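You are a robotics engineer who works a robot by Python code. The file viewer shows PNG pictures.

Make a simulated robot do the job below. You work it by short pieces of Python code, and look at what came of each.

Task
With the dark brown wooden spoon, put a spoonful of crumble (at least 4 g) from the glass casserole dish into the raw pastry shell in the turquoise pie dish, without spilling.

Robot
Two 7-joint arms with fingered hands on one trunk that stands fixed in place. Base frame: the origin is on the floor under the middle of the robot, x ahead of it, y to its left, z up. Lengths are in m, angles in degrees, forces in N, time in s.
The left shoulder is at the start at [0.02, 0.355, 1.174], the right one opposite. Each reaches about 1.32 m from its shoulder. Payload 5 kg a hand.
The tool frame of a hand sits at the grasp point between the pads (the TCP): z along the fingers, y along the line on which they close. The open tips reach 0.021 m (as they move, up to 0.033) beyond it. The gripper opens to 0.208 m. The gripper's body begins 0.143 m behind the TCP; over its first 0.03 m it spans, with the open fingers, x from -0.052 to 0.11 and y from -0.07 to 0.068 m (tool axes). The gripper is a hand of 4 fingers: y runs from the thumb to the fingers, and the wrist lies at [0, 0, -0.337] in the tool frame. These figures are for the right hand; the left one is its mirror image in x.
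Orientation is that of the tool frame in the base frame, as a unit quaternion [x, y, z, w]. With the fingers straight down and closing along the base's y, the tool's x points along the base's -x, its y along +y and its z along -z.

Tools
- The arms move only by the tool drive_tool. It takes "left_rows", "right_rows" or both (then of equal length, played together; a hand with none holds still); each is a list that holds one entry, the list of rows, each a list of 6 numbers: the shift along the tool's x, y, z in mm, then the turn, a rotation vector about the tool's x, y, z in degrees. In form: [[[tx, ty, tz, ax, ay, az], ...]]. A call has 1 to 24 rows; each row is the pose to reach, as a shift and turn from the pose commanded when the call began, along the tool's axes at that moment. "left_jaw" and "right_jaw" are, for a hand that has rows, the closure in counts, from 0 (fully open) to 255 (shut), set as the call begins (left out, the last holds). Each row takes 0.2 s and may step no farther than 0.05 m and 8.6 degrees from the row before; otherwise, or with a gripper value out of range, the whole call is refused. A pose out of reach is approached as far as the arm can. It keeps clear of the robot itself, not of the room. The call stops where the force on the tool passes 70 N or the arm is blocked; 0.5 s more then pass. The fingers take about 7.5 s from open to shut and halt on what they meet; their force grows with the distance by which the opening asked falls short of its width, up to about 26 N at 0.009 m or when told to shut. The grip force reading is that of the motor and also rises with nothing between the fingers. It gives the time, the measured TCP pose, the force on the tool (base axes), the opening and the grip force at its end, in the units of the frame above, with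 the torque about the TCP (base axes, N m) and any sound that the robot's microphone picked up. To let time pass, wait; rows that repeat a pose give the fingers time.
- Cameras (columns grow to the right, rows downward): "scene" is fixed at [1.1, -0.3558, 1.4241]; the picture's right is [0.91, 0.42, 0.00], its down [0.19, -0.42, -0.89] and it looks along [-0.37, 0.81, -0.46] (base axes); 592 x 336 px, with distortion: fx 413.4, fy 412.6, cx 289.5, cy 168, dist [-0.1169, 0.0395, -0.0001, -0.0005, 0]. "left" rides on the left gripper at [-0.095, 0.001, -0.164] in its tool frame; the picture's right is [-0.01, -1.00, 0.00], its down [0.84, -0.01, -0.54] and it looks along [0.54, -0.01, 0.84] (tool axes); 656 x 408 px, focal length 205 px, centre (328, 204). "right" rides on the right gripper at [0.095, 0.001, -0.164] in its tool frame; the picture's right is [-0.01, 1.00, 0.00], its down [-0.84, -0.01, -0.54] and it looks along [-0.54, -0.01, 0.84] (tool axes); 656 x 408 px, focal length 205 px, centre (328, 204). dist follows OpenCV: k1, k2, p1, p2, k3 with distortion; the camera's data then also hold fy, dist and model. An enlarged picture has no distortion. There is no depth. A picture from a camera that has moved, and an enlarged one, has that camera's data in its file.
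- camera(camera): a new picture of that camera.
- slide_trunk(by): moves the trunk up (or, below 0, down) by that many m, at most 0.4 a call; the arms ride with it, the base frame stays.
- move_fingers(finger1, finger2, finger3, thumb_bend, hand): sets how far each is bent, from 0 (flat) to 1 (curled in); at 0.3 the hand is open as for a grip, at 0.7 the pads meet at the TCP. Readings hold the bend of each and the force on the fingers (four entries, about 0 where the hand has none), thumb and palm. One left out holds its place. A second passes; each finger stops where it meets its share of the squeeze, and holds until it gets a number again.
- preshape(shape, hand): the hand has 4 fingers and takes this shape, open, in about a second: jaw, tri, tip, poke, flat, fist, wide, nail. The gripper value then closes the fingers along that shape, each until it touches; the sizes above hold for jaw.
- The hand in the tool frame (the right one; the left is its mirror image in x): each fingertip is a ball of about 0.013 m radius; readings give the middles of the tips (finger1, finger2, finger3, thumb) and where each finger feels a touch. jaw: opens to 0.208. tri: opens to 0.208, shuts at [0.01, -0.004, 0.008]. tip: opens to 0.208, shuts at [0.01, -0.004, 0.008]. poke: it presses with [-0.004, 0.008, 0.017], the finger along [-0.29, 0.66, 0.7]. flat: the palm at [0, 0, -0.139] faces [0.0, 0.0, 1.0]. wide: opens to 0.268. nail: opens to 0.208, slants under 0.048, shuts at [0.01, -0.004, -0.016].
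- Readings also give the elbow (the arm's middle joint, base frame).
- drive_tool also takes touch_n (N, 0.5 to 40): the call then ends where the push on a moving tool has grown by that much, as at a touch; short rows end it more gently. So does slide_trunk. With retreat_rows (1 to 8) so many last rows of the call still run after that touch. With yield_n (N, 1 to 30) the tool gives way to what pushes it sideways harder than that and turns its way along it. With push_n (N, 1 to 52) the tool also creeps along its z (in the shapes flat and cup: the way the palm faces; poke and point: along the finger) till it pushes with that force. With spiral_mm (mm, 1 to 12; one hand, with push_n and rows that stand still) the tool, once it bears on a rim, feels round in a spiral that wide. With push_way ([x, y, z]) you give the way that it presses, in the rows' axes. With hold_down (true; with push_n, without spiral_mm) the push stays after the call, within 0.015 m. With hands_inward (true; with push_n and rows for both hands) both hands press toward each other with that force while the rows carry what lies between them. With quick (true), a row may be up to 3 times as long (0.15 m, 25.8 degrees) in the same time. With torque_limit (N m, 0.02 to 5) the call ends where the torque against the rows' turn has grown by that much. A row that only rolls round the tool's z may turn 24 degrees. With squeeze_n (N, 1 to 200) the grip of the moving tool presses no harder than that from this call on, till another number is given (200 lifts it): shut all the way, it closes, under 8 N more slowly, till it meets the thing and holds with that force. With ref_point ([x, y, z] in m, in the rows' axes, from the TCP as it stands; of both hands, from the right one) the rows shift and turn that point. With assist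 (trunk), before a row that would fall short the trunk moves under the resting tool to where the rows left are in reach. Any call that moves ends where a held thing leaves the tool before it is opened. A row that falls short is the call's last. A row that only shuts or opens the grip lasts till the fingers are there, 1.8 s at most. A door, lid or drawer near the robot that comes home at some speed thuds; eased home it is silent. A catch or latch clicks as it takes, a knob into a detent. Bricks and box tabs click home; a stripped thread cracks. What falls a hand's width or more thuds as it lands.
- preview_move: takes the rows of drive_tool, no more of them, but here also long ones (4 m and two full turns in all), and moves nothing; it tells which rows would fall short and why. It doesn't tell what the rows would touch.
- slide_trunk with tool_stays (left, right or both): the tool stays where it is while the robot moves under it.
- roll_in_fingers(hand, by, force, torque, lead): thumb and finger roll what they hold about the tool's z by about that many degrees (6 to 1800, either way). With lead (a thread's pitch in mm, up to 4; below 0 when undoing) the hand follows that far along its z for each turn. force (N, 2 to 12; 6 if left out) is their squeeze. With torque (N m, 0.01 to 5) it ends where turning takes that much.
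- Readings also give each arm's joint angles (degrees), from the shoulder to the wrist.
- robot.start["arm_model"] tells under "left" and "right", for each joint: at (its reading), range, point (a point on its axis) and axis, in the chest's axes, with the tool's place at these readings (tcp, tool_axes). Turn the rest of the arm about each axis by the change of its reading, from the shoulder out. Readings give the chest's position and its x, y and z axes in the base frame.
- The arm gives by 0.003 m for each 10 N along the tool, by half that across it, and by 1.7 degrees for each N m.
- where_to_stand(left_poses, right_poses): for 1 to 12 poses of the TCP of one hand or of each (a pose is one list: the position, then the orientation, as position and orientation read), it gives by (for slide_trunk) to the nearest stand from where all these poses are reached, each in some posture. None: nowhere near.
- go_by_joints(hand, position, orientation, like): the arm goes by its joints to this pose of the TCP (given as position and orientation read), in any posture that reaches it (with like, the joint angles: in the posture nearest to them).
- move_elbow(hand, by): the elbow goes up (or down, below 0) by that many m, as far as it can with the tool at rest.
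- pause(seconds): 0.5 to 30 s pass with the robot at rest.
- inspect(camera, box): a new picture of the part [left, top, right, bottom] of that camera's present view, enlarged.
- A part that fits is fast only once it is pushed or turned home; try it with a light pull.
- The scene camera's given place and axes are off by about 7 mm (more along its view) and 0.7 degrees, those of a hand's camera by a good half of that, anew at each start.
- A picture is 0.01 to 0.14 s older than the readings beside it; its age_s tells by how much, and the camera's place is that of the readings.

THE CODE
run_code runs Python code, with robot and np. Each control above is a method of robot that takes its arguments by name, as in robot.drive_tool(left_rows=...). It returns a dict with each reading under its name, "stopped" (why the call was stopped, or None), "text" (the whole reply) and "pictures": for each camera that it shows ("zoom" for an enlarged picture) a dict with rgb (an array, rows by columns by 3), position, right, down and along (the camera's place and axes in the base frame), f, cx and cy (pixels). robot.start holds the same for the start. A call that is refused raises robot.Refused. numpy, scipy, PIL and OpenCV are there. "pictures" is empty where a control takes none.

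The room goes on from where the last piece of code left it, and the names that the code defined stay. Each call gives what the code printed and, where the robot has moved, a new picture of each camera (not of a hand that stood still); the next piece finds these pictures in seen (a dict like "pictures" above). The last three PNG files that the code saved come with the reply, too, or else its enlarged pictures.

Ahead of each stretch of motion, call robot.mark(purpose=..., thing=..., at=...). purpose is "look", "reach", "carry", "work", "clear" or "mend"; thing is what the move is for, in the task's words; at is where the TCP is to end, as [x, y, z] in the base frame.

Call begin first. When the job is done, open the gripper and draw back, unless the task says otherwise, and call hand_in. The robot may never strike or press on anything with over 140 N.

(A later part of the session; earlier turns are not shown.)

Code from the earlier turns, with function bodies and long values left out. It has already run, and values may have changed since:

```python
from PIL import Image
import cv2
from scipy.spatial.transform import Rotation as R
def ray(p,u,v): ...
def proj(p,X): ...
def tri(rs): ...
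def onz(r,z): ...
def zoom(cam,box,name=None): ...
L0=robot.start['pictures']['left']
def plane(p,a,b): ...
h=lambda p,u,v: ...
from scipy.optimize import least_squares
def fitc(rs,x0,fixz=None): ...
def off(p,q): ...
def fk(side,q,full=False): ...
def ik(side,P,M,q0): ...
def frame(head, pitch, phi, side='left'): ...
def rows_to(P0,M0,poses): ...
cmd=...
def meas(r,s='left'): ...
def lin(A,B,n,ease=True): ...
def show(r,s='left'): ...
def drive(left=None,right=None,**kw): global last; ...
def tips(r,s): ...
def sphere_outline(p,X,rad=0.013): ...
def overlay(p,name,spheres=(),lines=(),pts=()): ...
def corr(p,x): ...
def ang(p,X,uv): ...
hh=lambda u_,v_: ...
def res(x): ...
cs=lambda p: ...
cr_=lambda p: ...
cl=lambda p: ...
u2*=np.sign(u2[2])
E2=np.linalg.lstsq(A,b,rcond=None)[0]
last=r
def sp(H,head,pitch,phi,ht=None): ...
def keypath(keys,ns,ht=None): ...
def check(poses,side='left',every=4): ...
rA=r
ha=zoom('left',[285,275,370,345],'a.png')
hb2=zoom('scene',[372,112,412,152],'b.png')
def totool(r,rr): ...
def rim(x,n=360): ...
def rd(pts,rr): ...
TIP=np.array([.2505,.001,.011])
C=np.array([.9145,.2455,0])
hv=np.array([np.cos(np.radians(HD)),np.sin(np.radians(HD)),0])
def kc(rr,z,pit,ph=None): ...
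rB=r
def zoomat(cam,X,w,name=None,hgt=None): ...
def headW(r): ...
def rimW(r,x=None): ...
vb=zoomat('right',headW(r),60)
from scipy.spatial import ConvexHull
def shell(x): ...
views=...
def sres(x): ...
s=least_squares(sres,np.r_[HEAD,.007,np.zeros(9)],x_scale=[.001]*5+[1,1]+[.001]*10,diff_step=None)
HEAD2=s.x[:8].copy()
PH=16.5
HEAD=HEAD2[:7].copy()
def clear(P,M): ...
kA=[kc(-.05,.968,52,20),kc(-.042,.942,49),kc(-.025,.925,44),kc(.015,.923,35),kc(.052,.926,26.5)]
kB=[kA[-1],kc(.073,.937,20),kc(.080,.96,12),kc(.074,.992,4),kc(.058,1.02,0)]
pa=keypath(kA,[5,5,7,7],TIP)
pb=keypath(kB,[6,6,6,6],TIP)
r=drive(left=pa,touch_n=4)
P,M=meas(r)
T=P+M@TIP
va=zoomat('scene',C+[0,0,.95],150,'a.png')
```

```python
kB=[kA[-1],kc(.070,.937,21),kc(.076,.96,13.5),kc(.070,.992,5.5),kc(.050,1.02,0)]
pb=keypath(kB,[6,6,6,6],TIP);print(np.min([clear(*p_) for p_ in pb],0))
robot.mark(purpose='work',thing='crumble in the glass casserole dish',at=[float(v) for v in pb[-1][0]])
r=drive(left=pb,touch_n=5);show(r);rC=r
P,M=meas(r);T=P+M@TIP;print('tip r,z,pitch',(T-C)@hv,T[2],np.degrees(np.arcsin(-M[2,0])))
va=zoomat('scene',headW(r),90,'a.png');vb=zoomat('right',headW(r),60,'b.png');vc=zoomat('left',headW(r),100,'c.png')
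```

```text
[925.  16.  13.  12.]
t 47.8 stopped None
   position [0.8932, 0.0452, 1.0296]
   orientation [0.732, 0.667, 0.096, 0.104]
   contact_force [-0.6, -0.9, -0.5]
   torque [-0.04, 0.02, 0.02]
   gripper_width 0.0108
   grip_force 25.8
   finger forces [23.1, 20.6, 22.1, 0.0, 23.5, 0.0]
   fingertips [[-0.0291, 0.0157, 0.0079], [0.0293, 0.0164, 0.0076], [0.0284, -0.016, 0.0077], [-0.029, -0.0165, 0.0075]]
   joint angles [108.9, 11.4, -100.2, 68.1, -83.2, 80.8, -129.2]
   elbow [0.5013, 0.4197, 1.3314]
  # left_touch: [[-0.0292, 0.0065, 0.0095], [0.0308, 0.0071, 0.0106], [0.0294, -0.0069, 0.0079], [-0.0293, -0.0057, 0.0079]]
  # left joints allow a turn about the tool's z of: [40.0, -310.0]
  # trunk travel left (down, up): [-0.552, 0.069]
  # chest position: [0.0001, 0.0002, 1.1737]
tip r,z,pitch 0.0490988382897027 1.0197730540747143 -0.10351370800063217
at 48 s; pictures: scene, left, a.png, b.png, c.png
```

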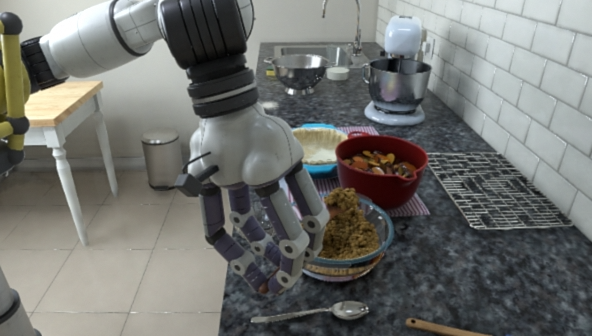

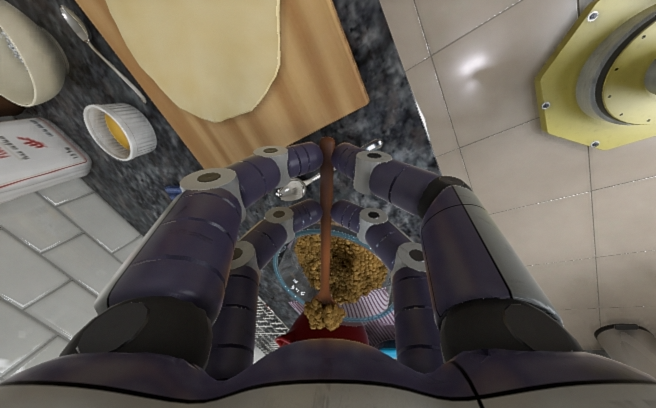

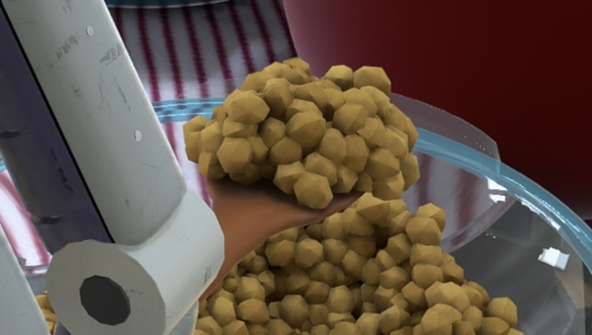

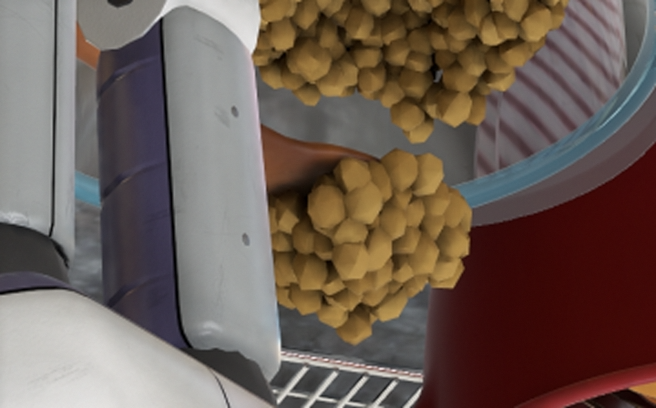

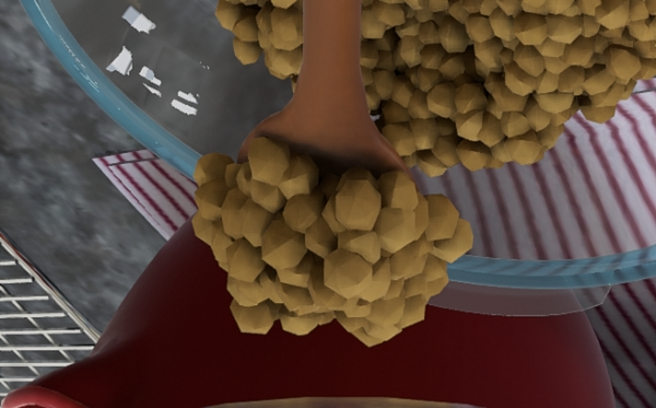

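```python
bx=[290,285,360,340]
w0=zoom('left',bx)
r=robot.pause(seconds=2);print(r['time'],r.get('left_mean force'),r['left_torque'])
w1=zoom('left',bx)
def cmp(a,b,name='d.png'):
    ga=cv2.cvtColor(a['rgb'],cv2.COLOR_RGB2GRAY);gb=cv2.cvtColor(b['rgb'],cv2.COLOR_RGB2GRAY)
    Image.fromarray(np.clip(np.stack([ga,gb,gb],-1)*1.8,0,255).astype(np.uint8)).save(name)
Image.fromarray(w1['rgb']).save('a.png');cmp(w0,w1)
```

```text
50.0 [0.18, 0.05, -0.63] [-0.07, 0.01, 0.02]
at 50 s; pictures: scene, a.png, d.png
```

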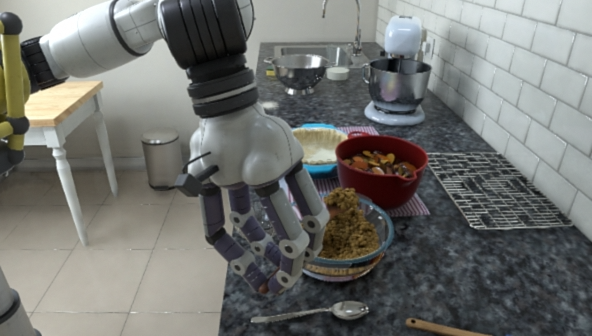

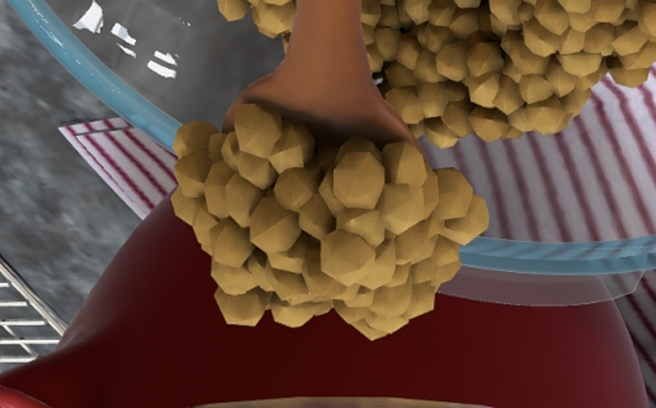

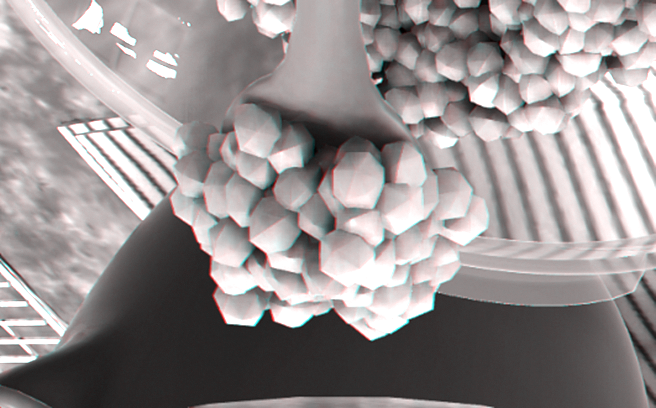

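```python
P0,M0=cmd['left'];sv=np.array([hv[1],-hv[0],0])
ps=[(P0+a*sv,M0) for a in (.004,-.005,.005,-.004,0)]
robot.mark(purpose='work',thing='spoonful of crumble',at=[float(v) for v in P0])
r=drive(left=ps);show(r)
w2=zoom('left',bx,'a.png');cmp(w1,w2)
va=zoomat('scene',headW(r),90,'b.png')
```

```text
t 51.5 stopped None
   position [0.8942, 0.0465, 1.0303]
   orientation [0.731, 0.667, 0.096, 0.104]
   contact_force [-0.6, 0.3, -0.2]
   torque [-0.08, 0.01, -0.05]
   gripper_width 0.0107
   grip_force 26.0
   finger forces [23.0, 21.5, 22.8, 0.1, 23.7, 0.1]
   fingertips [[-0.0291, 0.0157, 0.0079], [0.0293, 0.0164, 0.0076], [0.0284, -0.016, 0.0077], [-0.029, -0.0165, 0.0075]]
   joint angles [109.2, 11.2, -100.9, 67.8, -82.6, 80.4, -129.3]
   elbow [0.5043, 0.4181, 1.332]
  # left_touch: [[-0.029, 0.0073, 0.0094], [0.0304, 0.0064, 0.0096], [0.0296, -0.0072, 0.0078], [-0.0289, -0.0063, 0.0086]]
  # left joints allow a turn about the tool's z of: [40.0, -310.0]
  # trunk travel left (down, up): [-0.552, 0.069]
  # chest position: [0.0001, 0.0005, 1.1737]
at 51 s; pictures: scene, a.png, d.png, b.png
```

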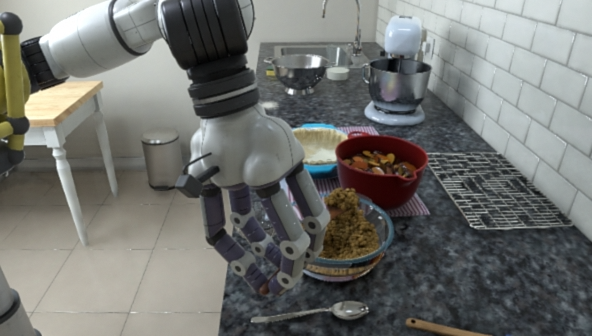

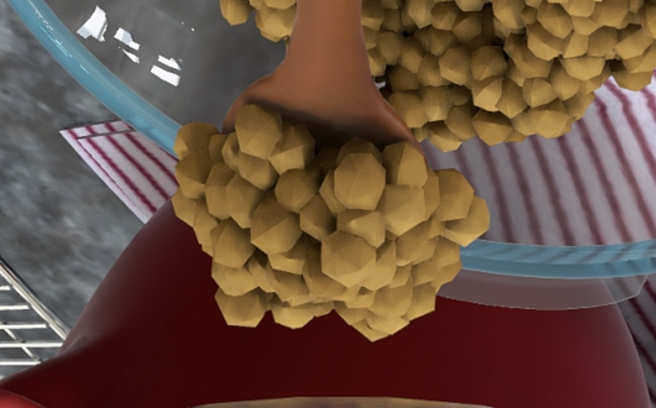

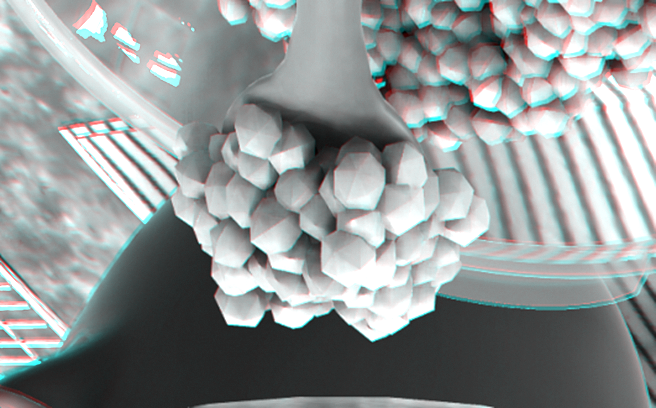

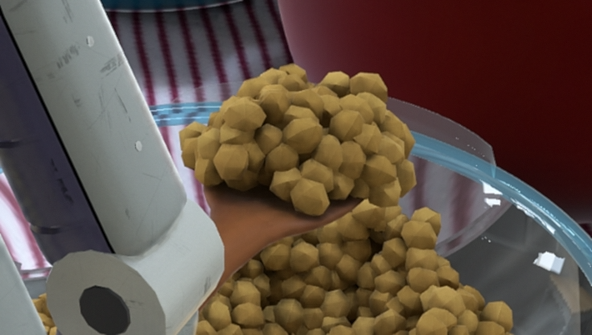

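```python
HC=np.array([.2145,.001,.011])
A_=cmd['left'][0]+cmd['left'][1]@HC;B_=np.array([.748,.37,1.075]);D_=np.array([.739,.578,1.012])
ps=[]
for i in range(1,25):
    s_=i/24;s_=(1-np.cos(np.pi*s_))/2
    ps.append(sp((1-s_)**2*A_+2*s_*(1-s_)*B_+s_*s_*D_,85+3*s_,0,PH,HC))
check(ps)
RB=np.array([.939,.478])
for P,M in ps[3::2]:
    W=P+shell(HEAD2)@M.T;print(round(np.linalg.norm(W[:,:2]-RB,axis=1).min()-.104,3),round(W[:,2].min(),3),clear(P,M)[2:])
robot.mark(purpose='carry',thing='spoonful of crumble',at=[float(v) for v in ps[-1][0]])
r=drive(left=ps);show(r)
w3=zoom('left',bx);cmp(w2,w3)
va=zoomat('scene',headW(r),150,'a.png');vb=zoomat('right',headW(r),80,'b.png')
```

```text
3 [0.872 0.061 1.037] [ 111.   14. -101.   74.  -83.   81. -126.] 0.0 0.0 wr [0.78 0.07 1.36]
7 [0.822 0.107 1.05 ] [ 113.   22. -101.   85.  -83.   81. -122.] 0.0 0.0 wr [0.73 0.11 1.37]
11 [0.771 0.181 1.056] [ 116.   32. -101.   97.  -83.   82. -119.] 0.0 0.0 wr [0.67 0.19 1.38]
15 [0.739 0.266 1.046] [ 117.   42. -102.  105.  -84.   82. -121.] 0.0 0.0 wr [0.64 0.27 1.37]
19 [0.729 0.336 1.03 ] [ 117.   49. -103.  108.  -85.   82. -124.] 0.0 0.0 wr [0.63 0.34 1.35]
23 [0.727 0.364 1.022] [ 116.   52. -104.  108.  -86.   82. -126.] 0.0 0.0 wr [0.63 0.37 1.35]
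max step 0.0235 0.2
0.069 1.017 [38. 38.]
0.058 1.024 [45. 38.]
0.047 1.031 [51. 42.]
0.041 1.035 [56. 46.]
0.041 1.036 [64. 51.]
0.047 1.033 [74. 50.]
0.058 1.027 [80. 53.]
0.07 1.019 [83. 61.]
0.082 1.01 [86. 72.]
0.091 1.005 [90. 81.]
0.094 1.003 [92. 84.]
t 56.5 stopped None
   position [0.7286, 0.3651, 1.021]
   orientation [0.712, 0.687, 0.098, 0.103]
   contact_force [0.0, 0.6, -1.4]
   torque [-0.1, -0.03, -0.02]
   gripper_width 0.0107
   grip_force 26.0
   finger forces [22.9, 21.5, 22.8, 0.0, 23.6, 0.0]
   fingertips [[-0.0291, 0.0157, 0.0079], [0.0293, 0.0164, 0.0076], [0.0284, -0.016, 0.0077], [-0.029, -0.0165, 0.0075]]
   joint angles [116.5, 51.6, -103.9, 108.1, -85.6, 81.8, -126.5]
   elbow [0.3353, 0.7315, 1.3194]
  # left_touch: [[-0.029, 0.0073, 0.0092], [0.0302, 0.0069, 0.0099], [0.0298, -0.0071, 0.0088], [-0.0293, -0.0061, 0.008]]
  # left joints allow a turn about the tool's z of: [40.0, -300.0]
  # trunk travel left (down, up): [-0.552, 0.069]
  # chest position: [-0.0002, -0.0005, 1.1732]
at 57 s; pictures: scene, left, d.png, a.png, b.png
```

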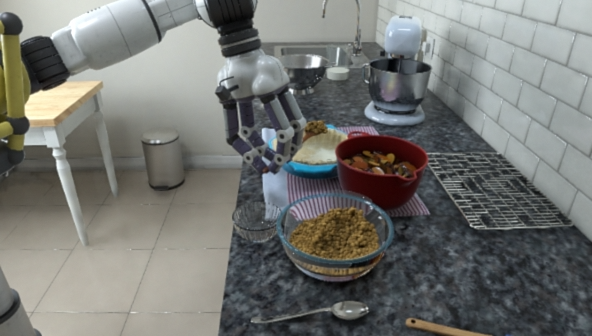

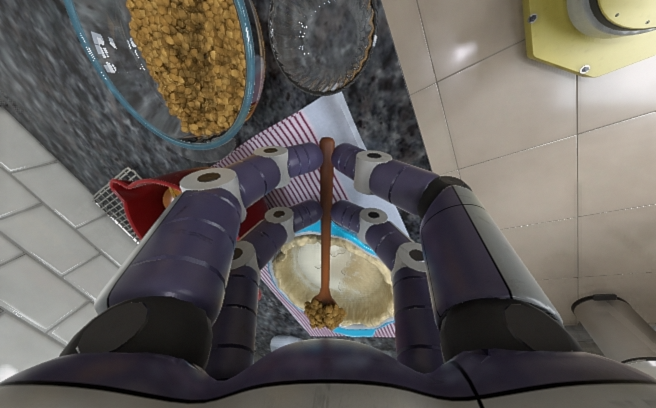

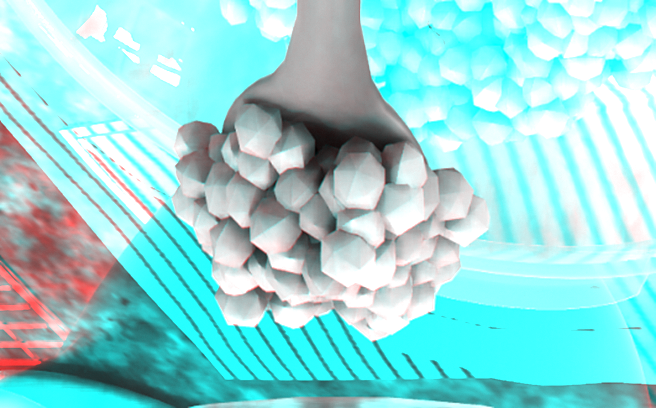

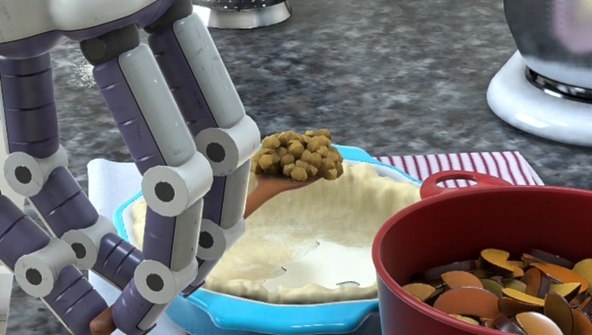

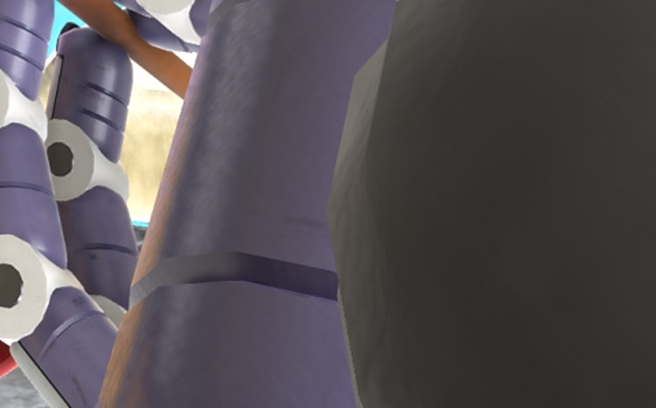

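```python
Xb,e=tri([h(cl(L0),755,67),ray(va,347,285)]);print('shell floor',Xb,e)
zt=max(.950,Xb[2]+.025)
T0=cmd['left'][0]+cmd['left'][1]@TIP
kD=[[*T0,88,0,PH],[.741,.595,.965,92,24,PH],[.742,.583,zt,104,48,17],[.744,.575,zt+.006,116,68,18]]
ps=keypath(kD,[7,8,9],TIP);check(ps)
pv=robot.preview_move(left_rows=[rows_to(*cmd['left'],ps)])['text'];print(pv)
if 'every row is in reach' in pv:
    robot.mark(purpose='work',thing='crumble into the raw pastry shell',at=[float(v) for v in ps[-1][0]])
    r=drive(left=ps);show(r)
    va=zoomat('scene',[.74,.59,.96],130,'a.png');vc=zoomat('left',headW(r),140,'c.png')
```

```text
shell floor [0.7786 0.5938 0.9239] [0.0008834498329143042, 0.0008834498329140878]
3 [0.735 0.362 1.051] [ 115.   57. -100.  105.  -77.   76. -130.] 0.0 0.0 wr [0.64 0.44 1.36]
7 [0.748 0.375 1.086] [ 113.   62.  -96.  102.  -69.   70. -133.] 0.0 0.0 wr [0.65 0.52 1.37]
11 [0.767 0.402 1.12 ] [ 111.   67.  -94.  100.  -63.   64. -133.] 0.0 0.0 wr [0.64 0.59 1.37]
15 [0.778 0.435 1.15 ] [ 109.   73.  -93.  100.  -58.   57. -133.] 0.0 0.0 wr [0.62 0.65 1.35]
19 [0.781 0.467 1.173] [ 108.   78.  -92.  102.  -54.   49. -132.] 0.0 0.0 wr [0.59 0.69 1.33]
23 [0.777 0.497 1.192] [ 106.   83.  -92.  105.  -51.   41. -132.] 0.0 0.0 wr [0.55 0.72 1.31]
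max step 0.0121 3.61
every row is in reach
left fingertips at the last pose, as now bent (base frame): [[0.8, 0.493, 1.217], [0.79, 0.513, 1.163], [0.767, 0.491, 1.159], [0.776, 0.472, 1.214]]
t 62.0 stopped None
   position [0.7779, 0.4973, 1.1895]
   orientation [0.36, 0.741, -0.185, 0.536]
   contact_force [-0.5, -0.7, -1.0]
   torque [-0.08, -0.13, 0.04]
   gripper_width 0.0108
   grip_force 25.7
   finger forces [22.3, 22.2, 23.3, 0.0, 23.2, 0.0]
   fingertips [[-0.0291, 0.0157, 0.0079], [0.0293, 0.0164, 0.0076], [0.0284, -0.016, 0.0077], [-0.029, -0.0165, 0.0075]]
   joint angles [102.1, 82.8, -87.6, 104.2, -51.4, 41.0, -132.0]
   elbow [0.1183, 0.8558, 1.1953]
  # left_touch: [[-0.0287, 0.0063, 0.009], [0.0293, 0.007, 0.0098], [0.0302, -0.0066, 0.0074], [-0.0288, -0.0054, 0.0082]]
  # left joints allow a turn about the tool's z of: [40.0, -310.0]
  # trunk travel left (down, up): [-0.552, 0.069]
  # chest position: [0.0006, 0.0006, 1.1743]
at 62 s; pictures: scene, left, a.png, c.png
```

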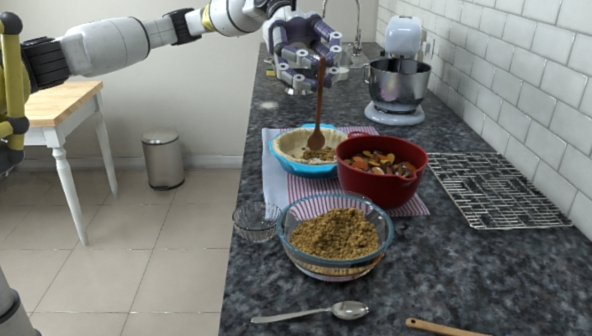

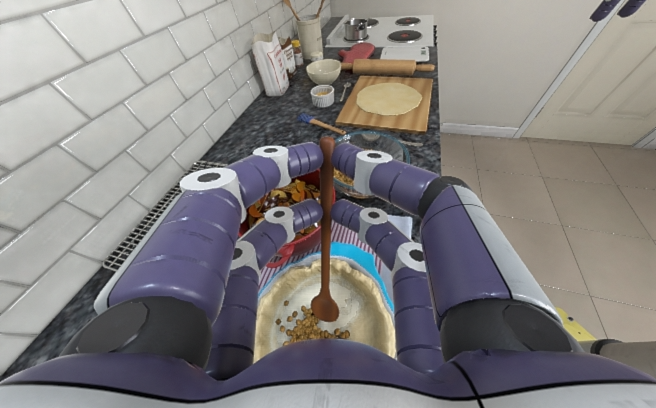

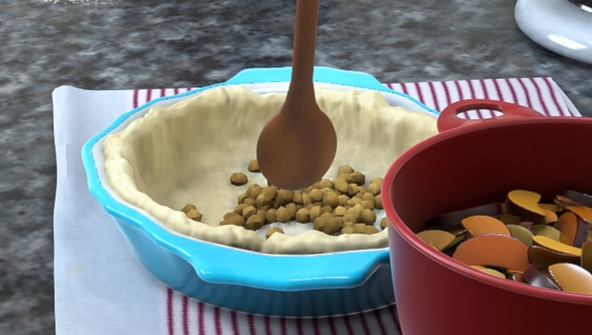

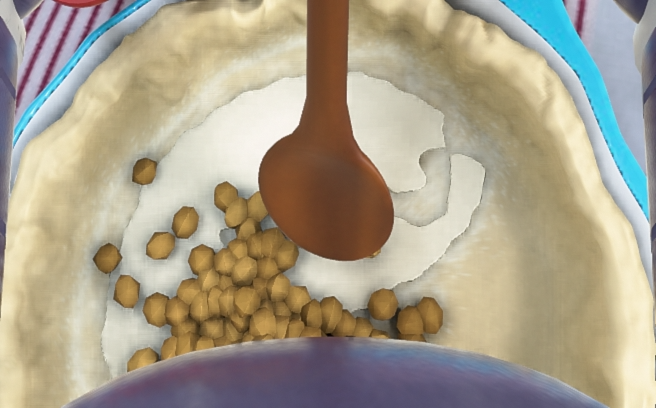

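```python
Xl,e=tri([ray(vc,368,246),ray(va,275,234)]);print('lump',Xl,e)
Q=E2-0.11*u2;print(Q)
def kq(d,pit,dz,ph=20): return [*(Q+[0,0,dz]+d*frame(145.4,pit,0)[:,0]),145.4,pit,ph]
TA=np.array([.2505,0,.009])
T0=cmd['left'][0]+cmd['left'][1]@TA
kE=[[*T0,116,68,18],[.775,.56,1.045,121,64,18],[.875,.51,1.068,135,54,19],kq(.075,43,.035)];print(kE[-1])
ps=keypath(kE,[8,7,9],TA);check(ps)
for P,M in ps[1::2]:
    W=P+shell(HEAD2)@M.T;print(round(np.linalg.norm(W[:,:2]-RB,axis=1).min(),3),round(W[:,2].min(),3),end=' | ')
pv=robot.preview_move(left_rows=[rows_to(*cmd['left'],ps)])['text'];print(pv)
if 'every row is in reach' in pv and Xl[2]<.94:
    robot.mark(purpose='carry',thing='dark brown wooden spoon',at=[float(v) for v in ps[-1][0]])
    r=drive(left=ps);show(r)
    va=zoomat('scene',[.80,.53,.96],220,'a.png');vc=zoomat('left',headW(r),180,'c.png')
```

```text
lump [0.741  0.5601 0.9297] [0.0001852210272711239, 0.00018522102727135998]
[1.0188 0.4216 1.0357]
[np.float64(0.9736290045538268), np.float64(0.4527112240557231), np.float64(1.0195562609564348), 145.4, 43, 20]
3 [0.792 0.489 1.245] [ 107.   80.  -86.  102.  -57.   45. -123.] 0.0 0.0 wr [0.56 0.7  1.37]
7 [0.825 0.471 1.274] [ 111.   74.  -87.  100.  -66.   47. -113.] 0.0 0.0 wr [0.59 0.66 1.41]
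11 [0.903 0.436 1.281] [115.  63. -92.  94. -81.  49. -97.] 0.0 0.0 wr [0.65 0.58 1.45]
15 [0.99  0.401 1.272] [116.  50. -96.  84. -90.  53. -86.] 0.0 0.0 wr [0.73 0.5  1.46]
19 [1.059 0.374 1.243] [115.  39. -99.  72. -93.  55. -83.] 0.0 0.0 wr [0.81 0.43 1.46]
23 [1.118 0.349 1.197] [ 112.   29. -101.   59.  -93.   57.  -83.] 0.0 0.0 wr [0.87 0.38 1.43]
max step 0.0269 3.02
0.186 0.984 | 0.177 1.01 | 0.164 1.03 | 0.149 1.043 | 0.124 1.053 | 0.085 1.061 | 0.046 1.065 | 0.013 1.065 | 0.0 1.06 | 0.001 1.05 | 0.022 1.036 | 0.045 1.017 | every row is in reach
left fingertips at the last pose, as now bent (base frame): [[1.147, 0.351, 1.214], [1.112, 0.375, 1.174], [1.101, 0.346, 1.166], [1.136, 0.322, 1.207]]
t 67.2 stopped None
   position [1.118, 0.3492, 1.1954]
   orientation [0.211, 0.893, 0.048, 0.394]
   contact_force [0.1, 0.0, -0.3]
   torque [0.03, -0.05, 0.06]
   gripper_width 0.0108
   grip_force 25.7
   finger forces [22.2, 22.1, 23.3, 0.0, 23.0, 0.0]
   fingertips [[-0.0291, 0.0157, 0.0079], [0.0293, 0.0164, 0.0076], [0.0284, -0.016, 0.0077], [-0.029, -0.0165, 0.0075]]
   joint angles [112.5, 28.8, -102.6, 58.5, -92.1, 56.0, -83.1]
   elbow [0.4532, 0.571, 1.3439]
  # left_touch: [[-0.0285, 0.0057, 0.0093], [0.0299, 0.0063, 0.0088], [0.0306, -0.0071, 0.0083], [-0.0287, -0.0057, 0.008]]
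  # left joints allow a turn about the tool's z of: [80.0, -250.0]
  # trunk travel left (down, up): [-0.552, 0.069]
  # chest position: [0.0005, 0.0007, 1.174]
at 67 s; pictures: scene, left, a.png, c.png
```

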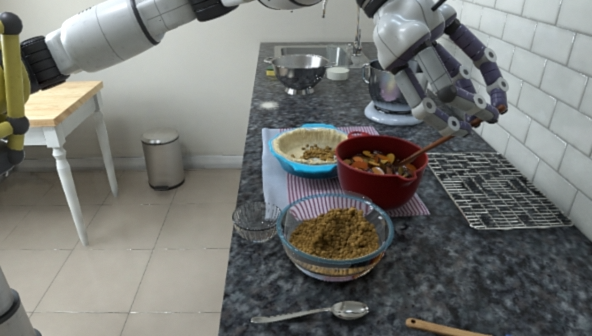

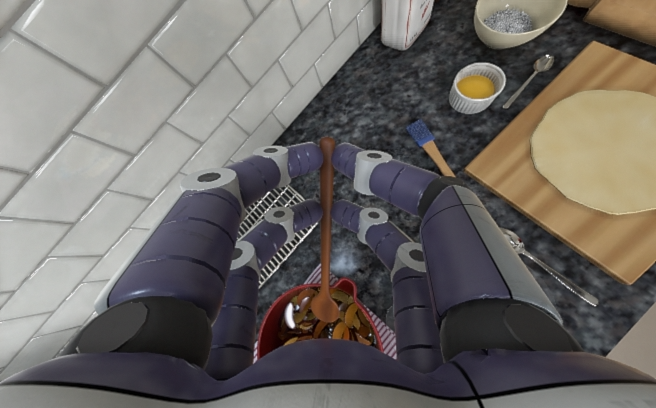

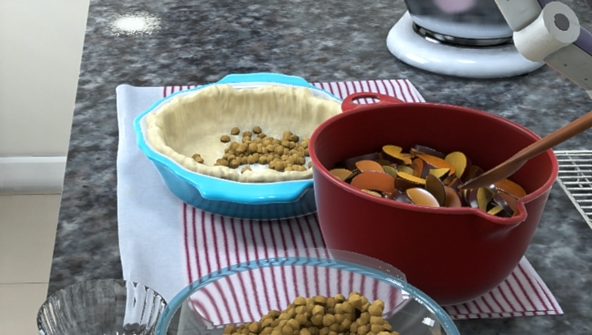

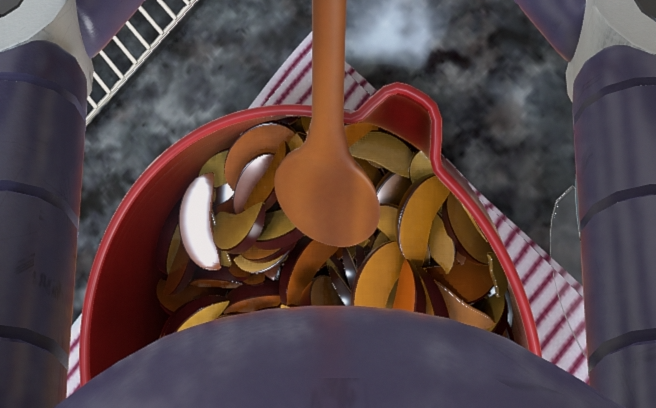

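```python
kF=[kq(.075,43,.035),kq(.125,38,.014),kq(.176,32,.003)]
ps=keypath(kF,[11,12],TA);check(ps,every=8)
robot.mark(purpose='carry',thing='dark brown wooden spoon',at=[float(v) for v in ps[-1][0]])
r=drive(left=ps,touch_n=3.5);show(r)
def qstate(r):
    P,M=meas(r);T=P+M@TA;x=M[:,0];hq=frame(145.4,0,0)[:,0];d=((T-Q)@hq)/(x@hq);print('tip',T,'d',round(d,4),'pitch',np.degrees(np.arcsin(-x[2])).round(1),'dz',(T-d*x-Q))
qstate(r)
va=zoomat('scene',[.98,.45,1.02],150,'a.png');vc=zoomat('left',Q-[.03,-.02,.02],200,'c.png')
```

```text
7 [1.101 0.361 1.148] [ 112.   31. -104.   62.  -93.   57.  -82.] 0.0 0.0 wr [0.87 0.38 1.39]
15 [1.083 0.374 1.112] [ 111.   32. -106.   65.  -93.   59.  -82.] 0.0 0.0 wr [0.87 0.38 1.37]
22 [1.065 0.386 1.085] [ 111.   33. -107.   67.  -93.   61.  -82.] 0.0 0.0 wr [0.86 0.39 1.35]
max step 0.007 0.52
t 70.7 stopped stopped in row 12 (left hand): the force on the tool changed by as much as was asked; the commanded pose now lies on the row's line, as far along as the tool got
   position [1.0954, 0.3655, 1.1333]
   orientation [0.225, 0.906, 0.061, 0.353]
   contact_force [0.9, 0.4, 0.7]
   torque [0.05, -0.01, -0.03]
   gripper_width 0.0109
   grip_force 26.6
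   finger forces [21.2, 23.3, 23.2, 0.0, 23.1, 0.0]
   fingertips [[-0.0291, 0.0157, 0.0079], [0.0293, 0.0164, 0.0076], [0.0284, -0.016, 0.0077], [-0.029, -0.0165, 0.0075]]
   joint angles [111.5, 30.8, -105.1, 62.6, -92.3, 57.8, -82.7]
   elbow [0.451, 0.5844, 1.3311]
  # left_touch: [[-0.0286, 0.0066, 0.0089], [0.0299, 0.0073, 0.0093], [0.0298, -0.0068, 0.0077], [-0.0291, -0.0072, 0.008]]
  # left joints allow a turn about the tool's z of: [90.0, -250.0]
  # trunk travel left (down, up): [-0.551, 0.07]
  # chest position: [0.0005, 0.0007, 1.1739]
  # stopped in row 12 (left hand): the force on the tool changed by as much as was asked; the commanded pose now lies on the row's line, as far along as the tool got
tip [0.9387 0.478  0.9732] d 0.1239 pitch 37.8 dz [0.0004 0.0006 0.0134]
at 72 s; pictures: scene, left, a.png, c.png
```

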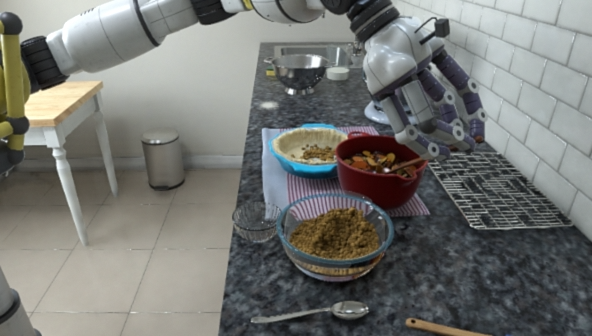

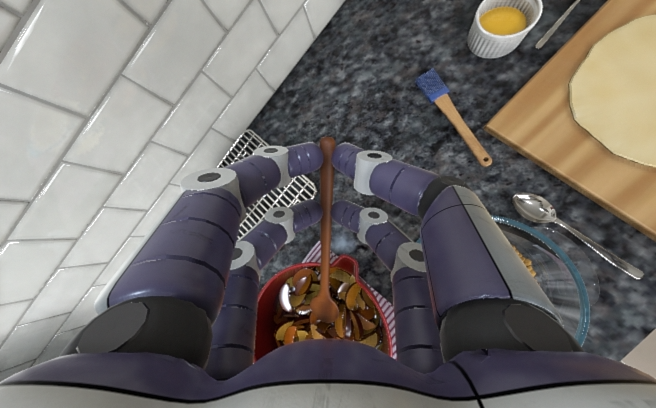

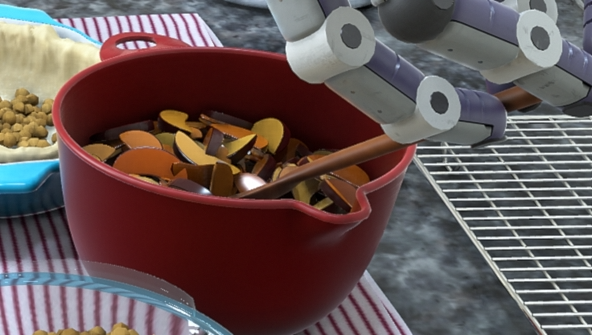

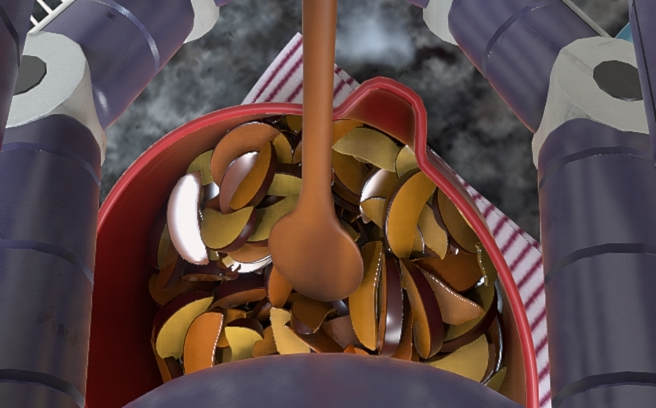

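```python
T0=cmd['left'][0]+cmd['left'][1]@TA
kF=[[*T0,145.4,37.8,20],kq(.145,28.5,.008),kq(.176,22.5,.003)];print(kF)
ps=keypath(kF,[8,9],TA);check(ps,every=8)
robot.mark(purpose='carry',thing='dark brown wooden spoon',at=[float(v) for v in ps[-1][0]])
r=drive(left=ps,touch_n=4);show(r);qstate(r)
vb=zoomat('scene',[.98,.45,1.02],150,'a.png');vc=zoomat('left',Q-[.03,-.02,.02],200,'c.png');cmp(va,vb)
```

```text
[[np.float64(0.9387156154636318), np.float64(0.4780055346567432), np.float64(0.9732257724864497), 145.4, 37.8, 20], [np.float64(0.9138882744339422), np.float64(0.49392359325753715), np.float64(0.9745181177234791), 145.4, 28.5, 20], [np.float64(0.8849350153782873), np.float64(0.5138971088038469), np.float64(0.9713538538648664), 145.4, 22.5, 20]]
7 [1.09  0.369 1.101] [ 110.   26. -106.   55.  -89.   65.  -89.] 0.0 0.0 wr [0.9  0.36 1.38]
15 [1.074 0.38  1.077] [ 110.   25. -107.   54.  -89.   70.  -91.] 0.0 0.0 wr [0.91 0.36 1.37]
16 [1.071 0.382 1.075] [ 110.   25. -107.   54.  -89.   70.  -91.] 0.0 0.0 wr [0.91 0.36 1.37]
max step 0.0043 1.35
t 73.8 stopped stopped in row 7 (left hand): the force on the tool changed by as much as was asked; the commanded pose now lies on the row's line, as far along as the tool got
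   position [1.0948, 0.3645, 1.1132]
   orientation [0.238, 0.919, 0.082, 0.305]
   contact_force [2.7, -1.2, 0.0]
   torque [-0.02, -0.15, -0.12]
   gripper_width 0.011
   grip_force 26.1
   finger forces [22.3, 22.2, 22.7, 0.0, 23.9, 0.0]
   fingertips [[-0.0298, 0.0151, 0.0073], [0.0293, 0.0164, 0.0076], [0.0284, -0.016, 0.0077], [-0.029, -0.0165, 0.0075]]
   joint angles [110.7, 26.9, -105.7, 56.9, -90.3, 63.2, -86.9]
   elbow [0.4674, 0.5566, 1.3273]
  # left_touch: [[-0.0292, 0.0066, 0.0087], [0.0301, 0.0074, 0.0097], [0.0301, -0.0067, 0.008], [-0.0292, -0.0071, 0.0084]]
  # left joints allow a turn about the tool's z of: [80.0, -260.0]
  # trunk travel left (down, up): [-0.551, 0.07]
  # chest position: [0.0009, 0.0006, 1.1739]
  # stopped in row 7 (left hand): the force on the tool changed by as much as was asked; the commanded pose now lies on the row's line, as far along as the tool got
tip [0.9246 0.4865 0.9755] d 0.1341 pitch 31.4 dz [-0.0002 -0.0003  0.0096]
at 75 s; pictures: scene, left, a.png, c.png, d.png
```

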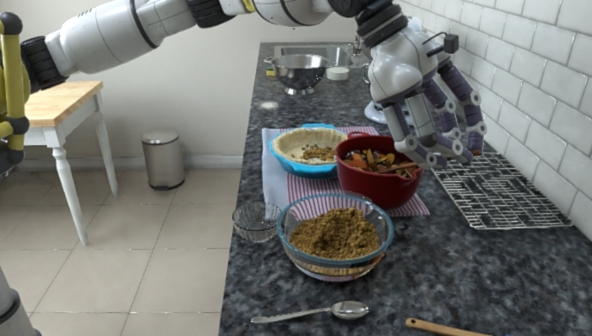

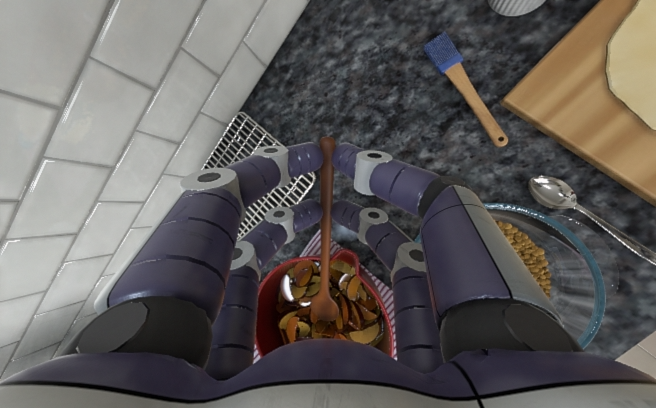

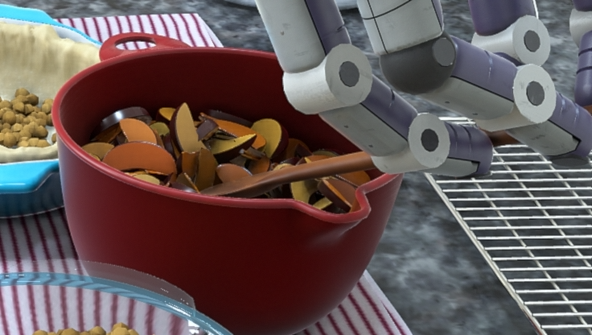

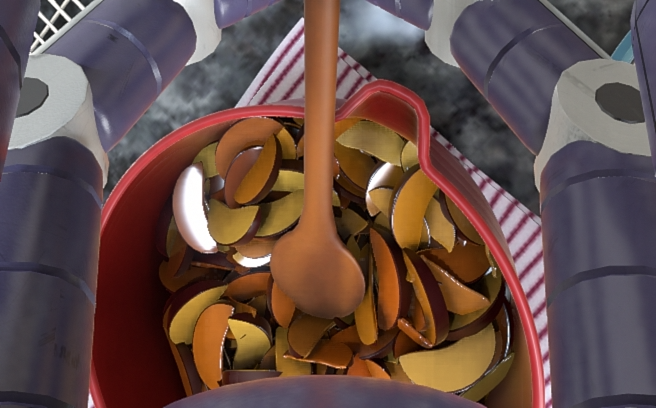

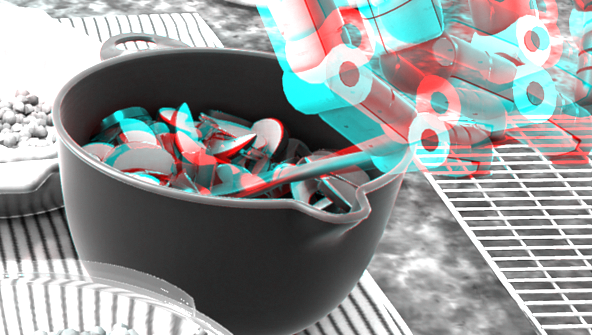

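```python
T0=cmd['left'][0]+cmd['left'][1]@TA
kF=[[*T0,145.4,31.4,20],kq(.132,21,.008,19),kq(.155,15.5,.005,18),kq(.176,14.5,.003,17)];print(np.array(kF))
ps=keypath(kF,[7,7,7],TA);check(ps,every=7)
robot.mark(purpose='carry',thing='dark brown wooden spoon',at=[float(v) for v in ps[-1][0]])
r=drive(left=ps,touch_n=4);show(r);qstate(r)
vb=zoomat('scene',[.98,.45,1.02],150,'a.png');vc=zoomat('left',Q-[.06,-.04,.02],200,'c.png');vr=zoomat('right',[.98,.45,1.02],80,'b.png')
```

```text
[[  0.9246   0.4865   0.9755 145.4     31.4     20.    ]
 [  0.9173   0.4915   0.9964 145.4     21.      19.    ]
 [  0.8958   0.5064   0.9993 145.4     15.5     18.    ]
 [  0.8785   0.5183   0.9946 145.4     14.5     17.    ]]
6 [1.106 0.358 1.094] [ 108.   16. -105.   37.  -86.   73. -100.] 0.0 0.0 wr [0.95 0.33 1.39]
13 [1.091 0.368 1.074] [ 107.   13. -105.   31.  -85.   78. -104.] 0.0 0.0 wr [0.96 0.33 1.38]
20 [1.075 0.38  1.066] [ 107.   16. -105.   37.  -85.   79. -103.] 0.0 0.0 wr [0.95 0.34 1.38]
max step 0.0047 1.84
t 79.6 stopped None
   position [1.0739, 0.3825, 1.066]
   orientation [0.274, 0.944, 0.105, 0.152]
   contact_force [1.6, -1.1, 1.0]
   torque [0.16, 0.22, -0.05]
   gripper_width 0.011
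   grip_force 26.2
   finger forces [20.2, 25.4, 24.0, 0.0, 22.6, 0.1]
   fingertips [[-0.0298, 0.0151, 0.0073], [0.0283, 0.0155, 0.0073], [0.0284, -0.016, 0.0077], [-0.029, -0.0165, 0.0075]]
   joint angles [106.8, 14.8, -105.5, 33.7, -84.4, 80.1, -104.3]
   elbow [0.5053, 0.4474, 1.3104]
  # left_touch: [[-0.0291, 0.0056, 0.0088], [0.0307, 0.0077, 0.0089], [0.0288, -0.0069, 0.0087], [-0.0288, -0.0067, 0.0078]]
  # left joints allow a turn about the tool's z of: [60.0, -270.0]
  # trunk travel left (down, up): [-0.551, 0.07]
  # chest position: [0.0005, 0.0007, 1.1739]
tip [0.8757 0.5211 1.0002] d 0.1791 pitch 13.3 dz [0.0008 0.0012 0.0055]
at 81 s; pictures: scene, left, a.png, c.png, b.png
```

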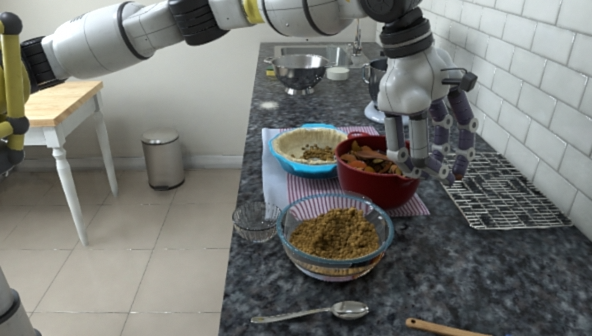

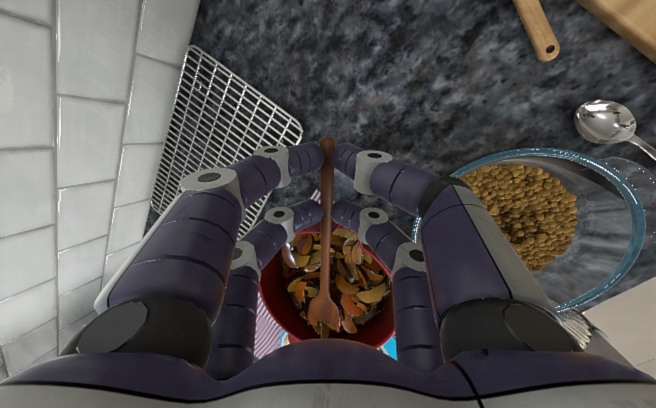

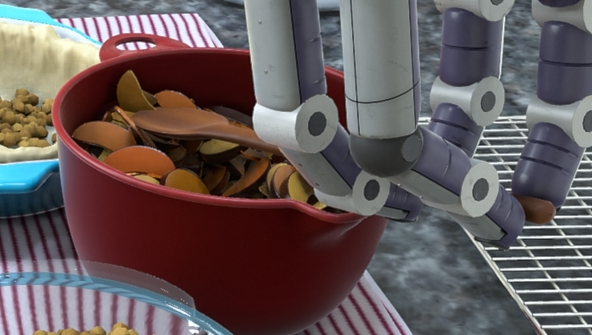

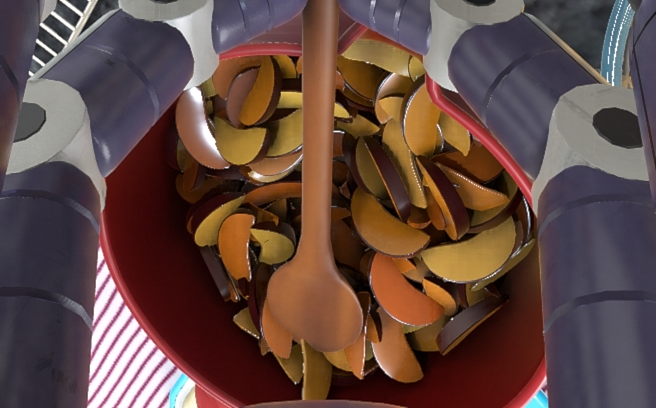

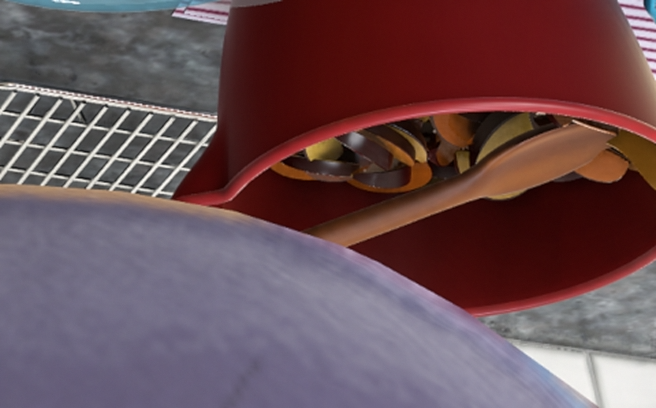

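```python
kF=[kq(.176,14.5,.003,17),kq(.173,18.5,-.001,21)]
ps=keypath(kF,[8],TA);check(ps,every=8)
robot.mark(purpose='carry',thing='dark brown wooden spoon',at=[float(v) for v in ps[-1][0]])
r=drive(left=ps,touch_n=3.5);show(r);qstate(r)
vb=zoomat('scene',[.98,.45,1.02],150,'a.png');vc=zoomat('left',Q-[.04,-.03,.02],200,'c.png')
P,M=meas(r);print([np.linalg.norm(P+M@np.array([.029,-y,.008])-[1.0246,.3907,1.0305]).round(4) for y in (.016,.022,.028,.035)])
```

```text
7 [1.075 0.379 1.067] [ 109.   21. -107.   49.  -89.   74.  -94.] 0.0 0.0 wr [0.92 0.34 1.37]
max step 0.0003 0.71
t 83.5 stopped stopped in row 8 (left hand): the held thing left the tool; the commanded pose is now the measured one
   position [1.0752, 0.3802, 1.069]
   orientation [0.262, 0.936, 0.127, 0.198]
   contact_force [-1.3, 0.5, 0.1]
   torque [0.0, 0.01, -0.01]
   gripper_width 0.0046
   grip_force 0.1
   finger forces [0.1, 0.0, 0.0, 0.0, 0.1, 0.0]
   fingertips [[-0.0288, 0.0112, 0.0071], [0.0292, 0.0116, 0.0073], [0.0288, -0.0122, 0.0078], [-0.0293, -0.0152, 0.0082]]
   joint angles [108.7, 20.4, -107.3, 47.1, -88.7, 74.2, -94.5]
   elbow [0.4898, 0.4976, 1.3239]
  # left joints allow a turn about the tool's z of: [70.0, -260.0]
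  # trunk travel left (down, up): [-0.551, 0.07]
  # chest position: [0.0007, 0.0005, 1.1739]
  # stopped in row 8 (left hand): the held thing left the tool; the commanded pose is now the measured one
tip [0.8827 0.5169 0.9848] d 0.1744 pitch 17.7 dz [0.0007 0.001  0.0022]
[np.float64(0.0305), np.float64(0.029), np.float64(0.0286), np.float64(0.0298)]
at 84 s; pictures: scene, left, a.png, c.png
```

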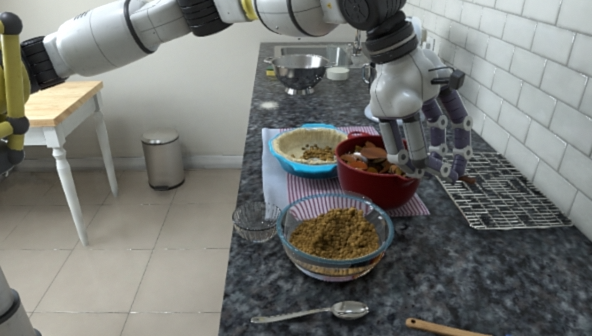

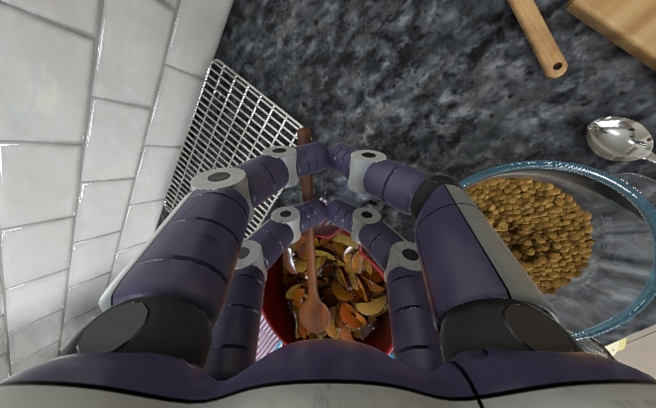

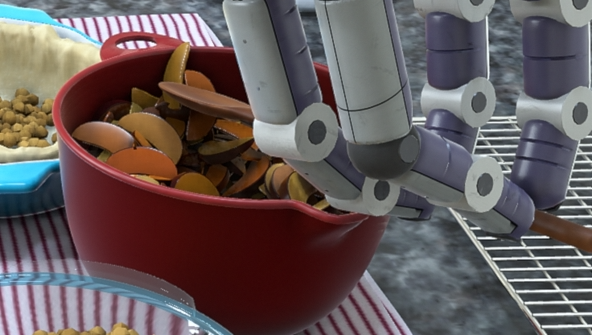

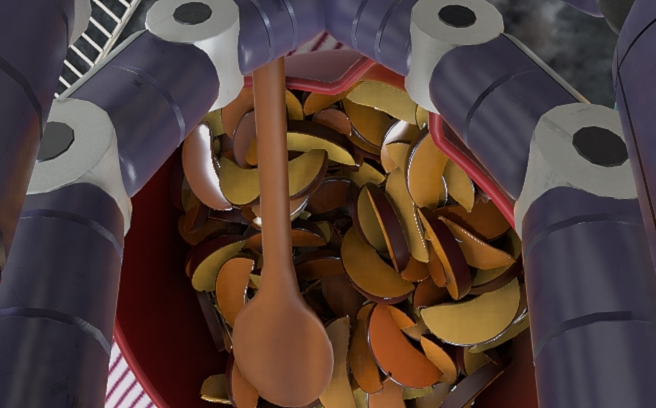

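```python
ma=cs(zoom('scene',[335,125,495,205],'a.png'))
mc=cl(zoom('left',[255,115,400,345],'c.png'))
mb=zoomat('right',[.98,.45,1.02],90,'b.png')
```

```text
at 88 s; pictures: a.png, c.png, b.png
```

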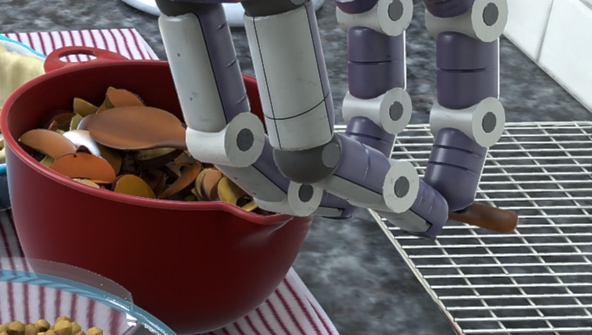

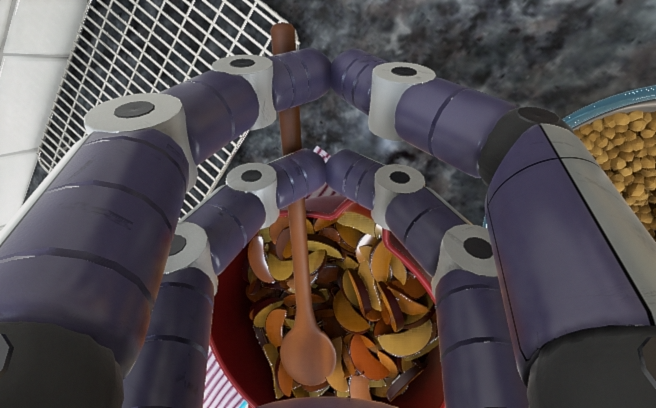

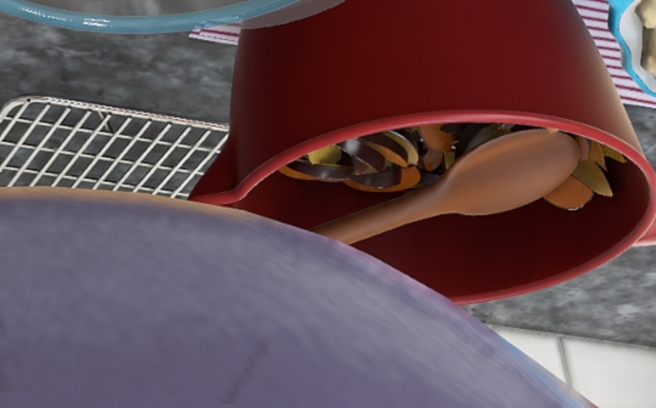

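```python
En,e=tri([ray(ma,514,223),ray(mc,283,26)]);print('end',En,e)
Tn,e=tri([ray(ma,88,121),ray(mc,312,385),ray(mb,580,145)]);print('tip',Tn,e)
Nn,e=tri([ray(mc,305,325),ray(mb,435,197)]);print('neck',Nn,e)
un=(En-Tn);Ln=np.linalg.norm(un);un/=Ln
print(Ln,'pitch',np.degrees(np.arcsin(un[2])),'head',np.degrees(np.arctan2(-un[1],-un[0])),'angle to start',np.degrees(np.arccos(un@u2)))
print('middle shift',(En+Tn)/2-(E2-.1485*u2))
P,M=meas(last);print(M.T@(En-P),M.T@(Tn-P))
full=robot.camera(camera='scene')['pictures']['scene']
zoom('scene',[230,100,480,245],'a.png');zoom('left',[230,270,430,365],'c.png');
```

```text
end [1.1379 0.3805 1.059 ] [0.0002804456355943274, 0.00028044563559484107]
tip [0.8799 0.5255 0.9998] [0.0024752289935719048, 0.0029130159624249324, 0.002024226405230576]
neck [0.946  0.4914 1.0143] [0.0010243969826400944, 0.0010243969826401337]
0.30182162547667263 pitch 11.306329635702651 head 150.65564204061948 angle to start 27.577521427950675
middle shift [0.0149 0.0144 0.0176]
[-0.0459  0.0244  0.0364] [ 0.2528  0.0111 -0.0044]
at 92 s; pictures: a.png, c.png
```

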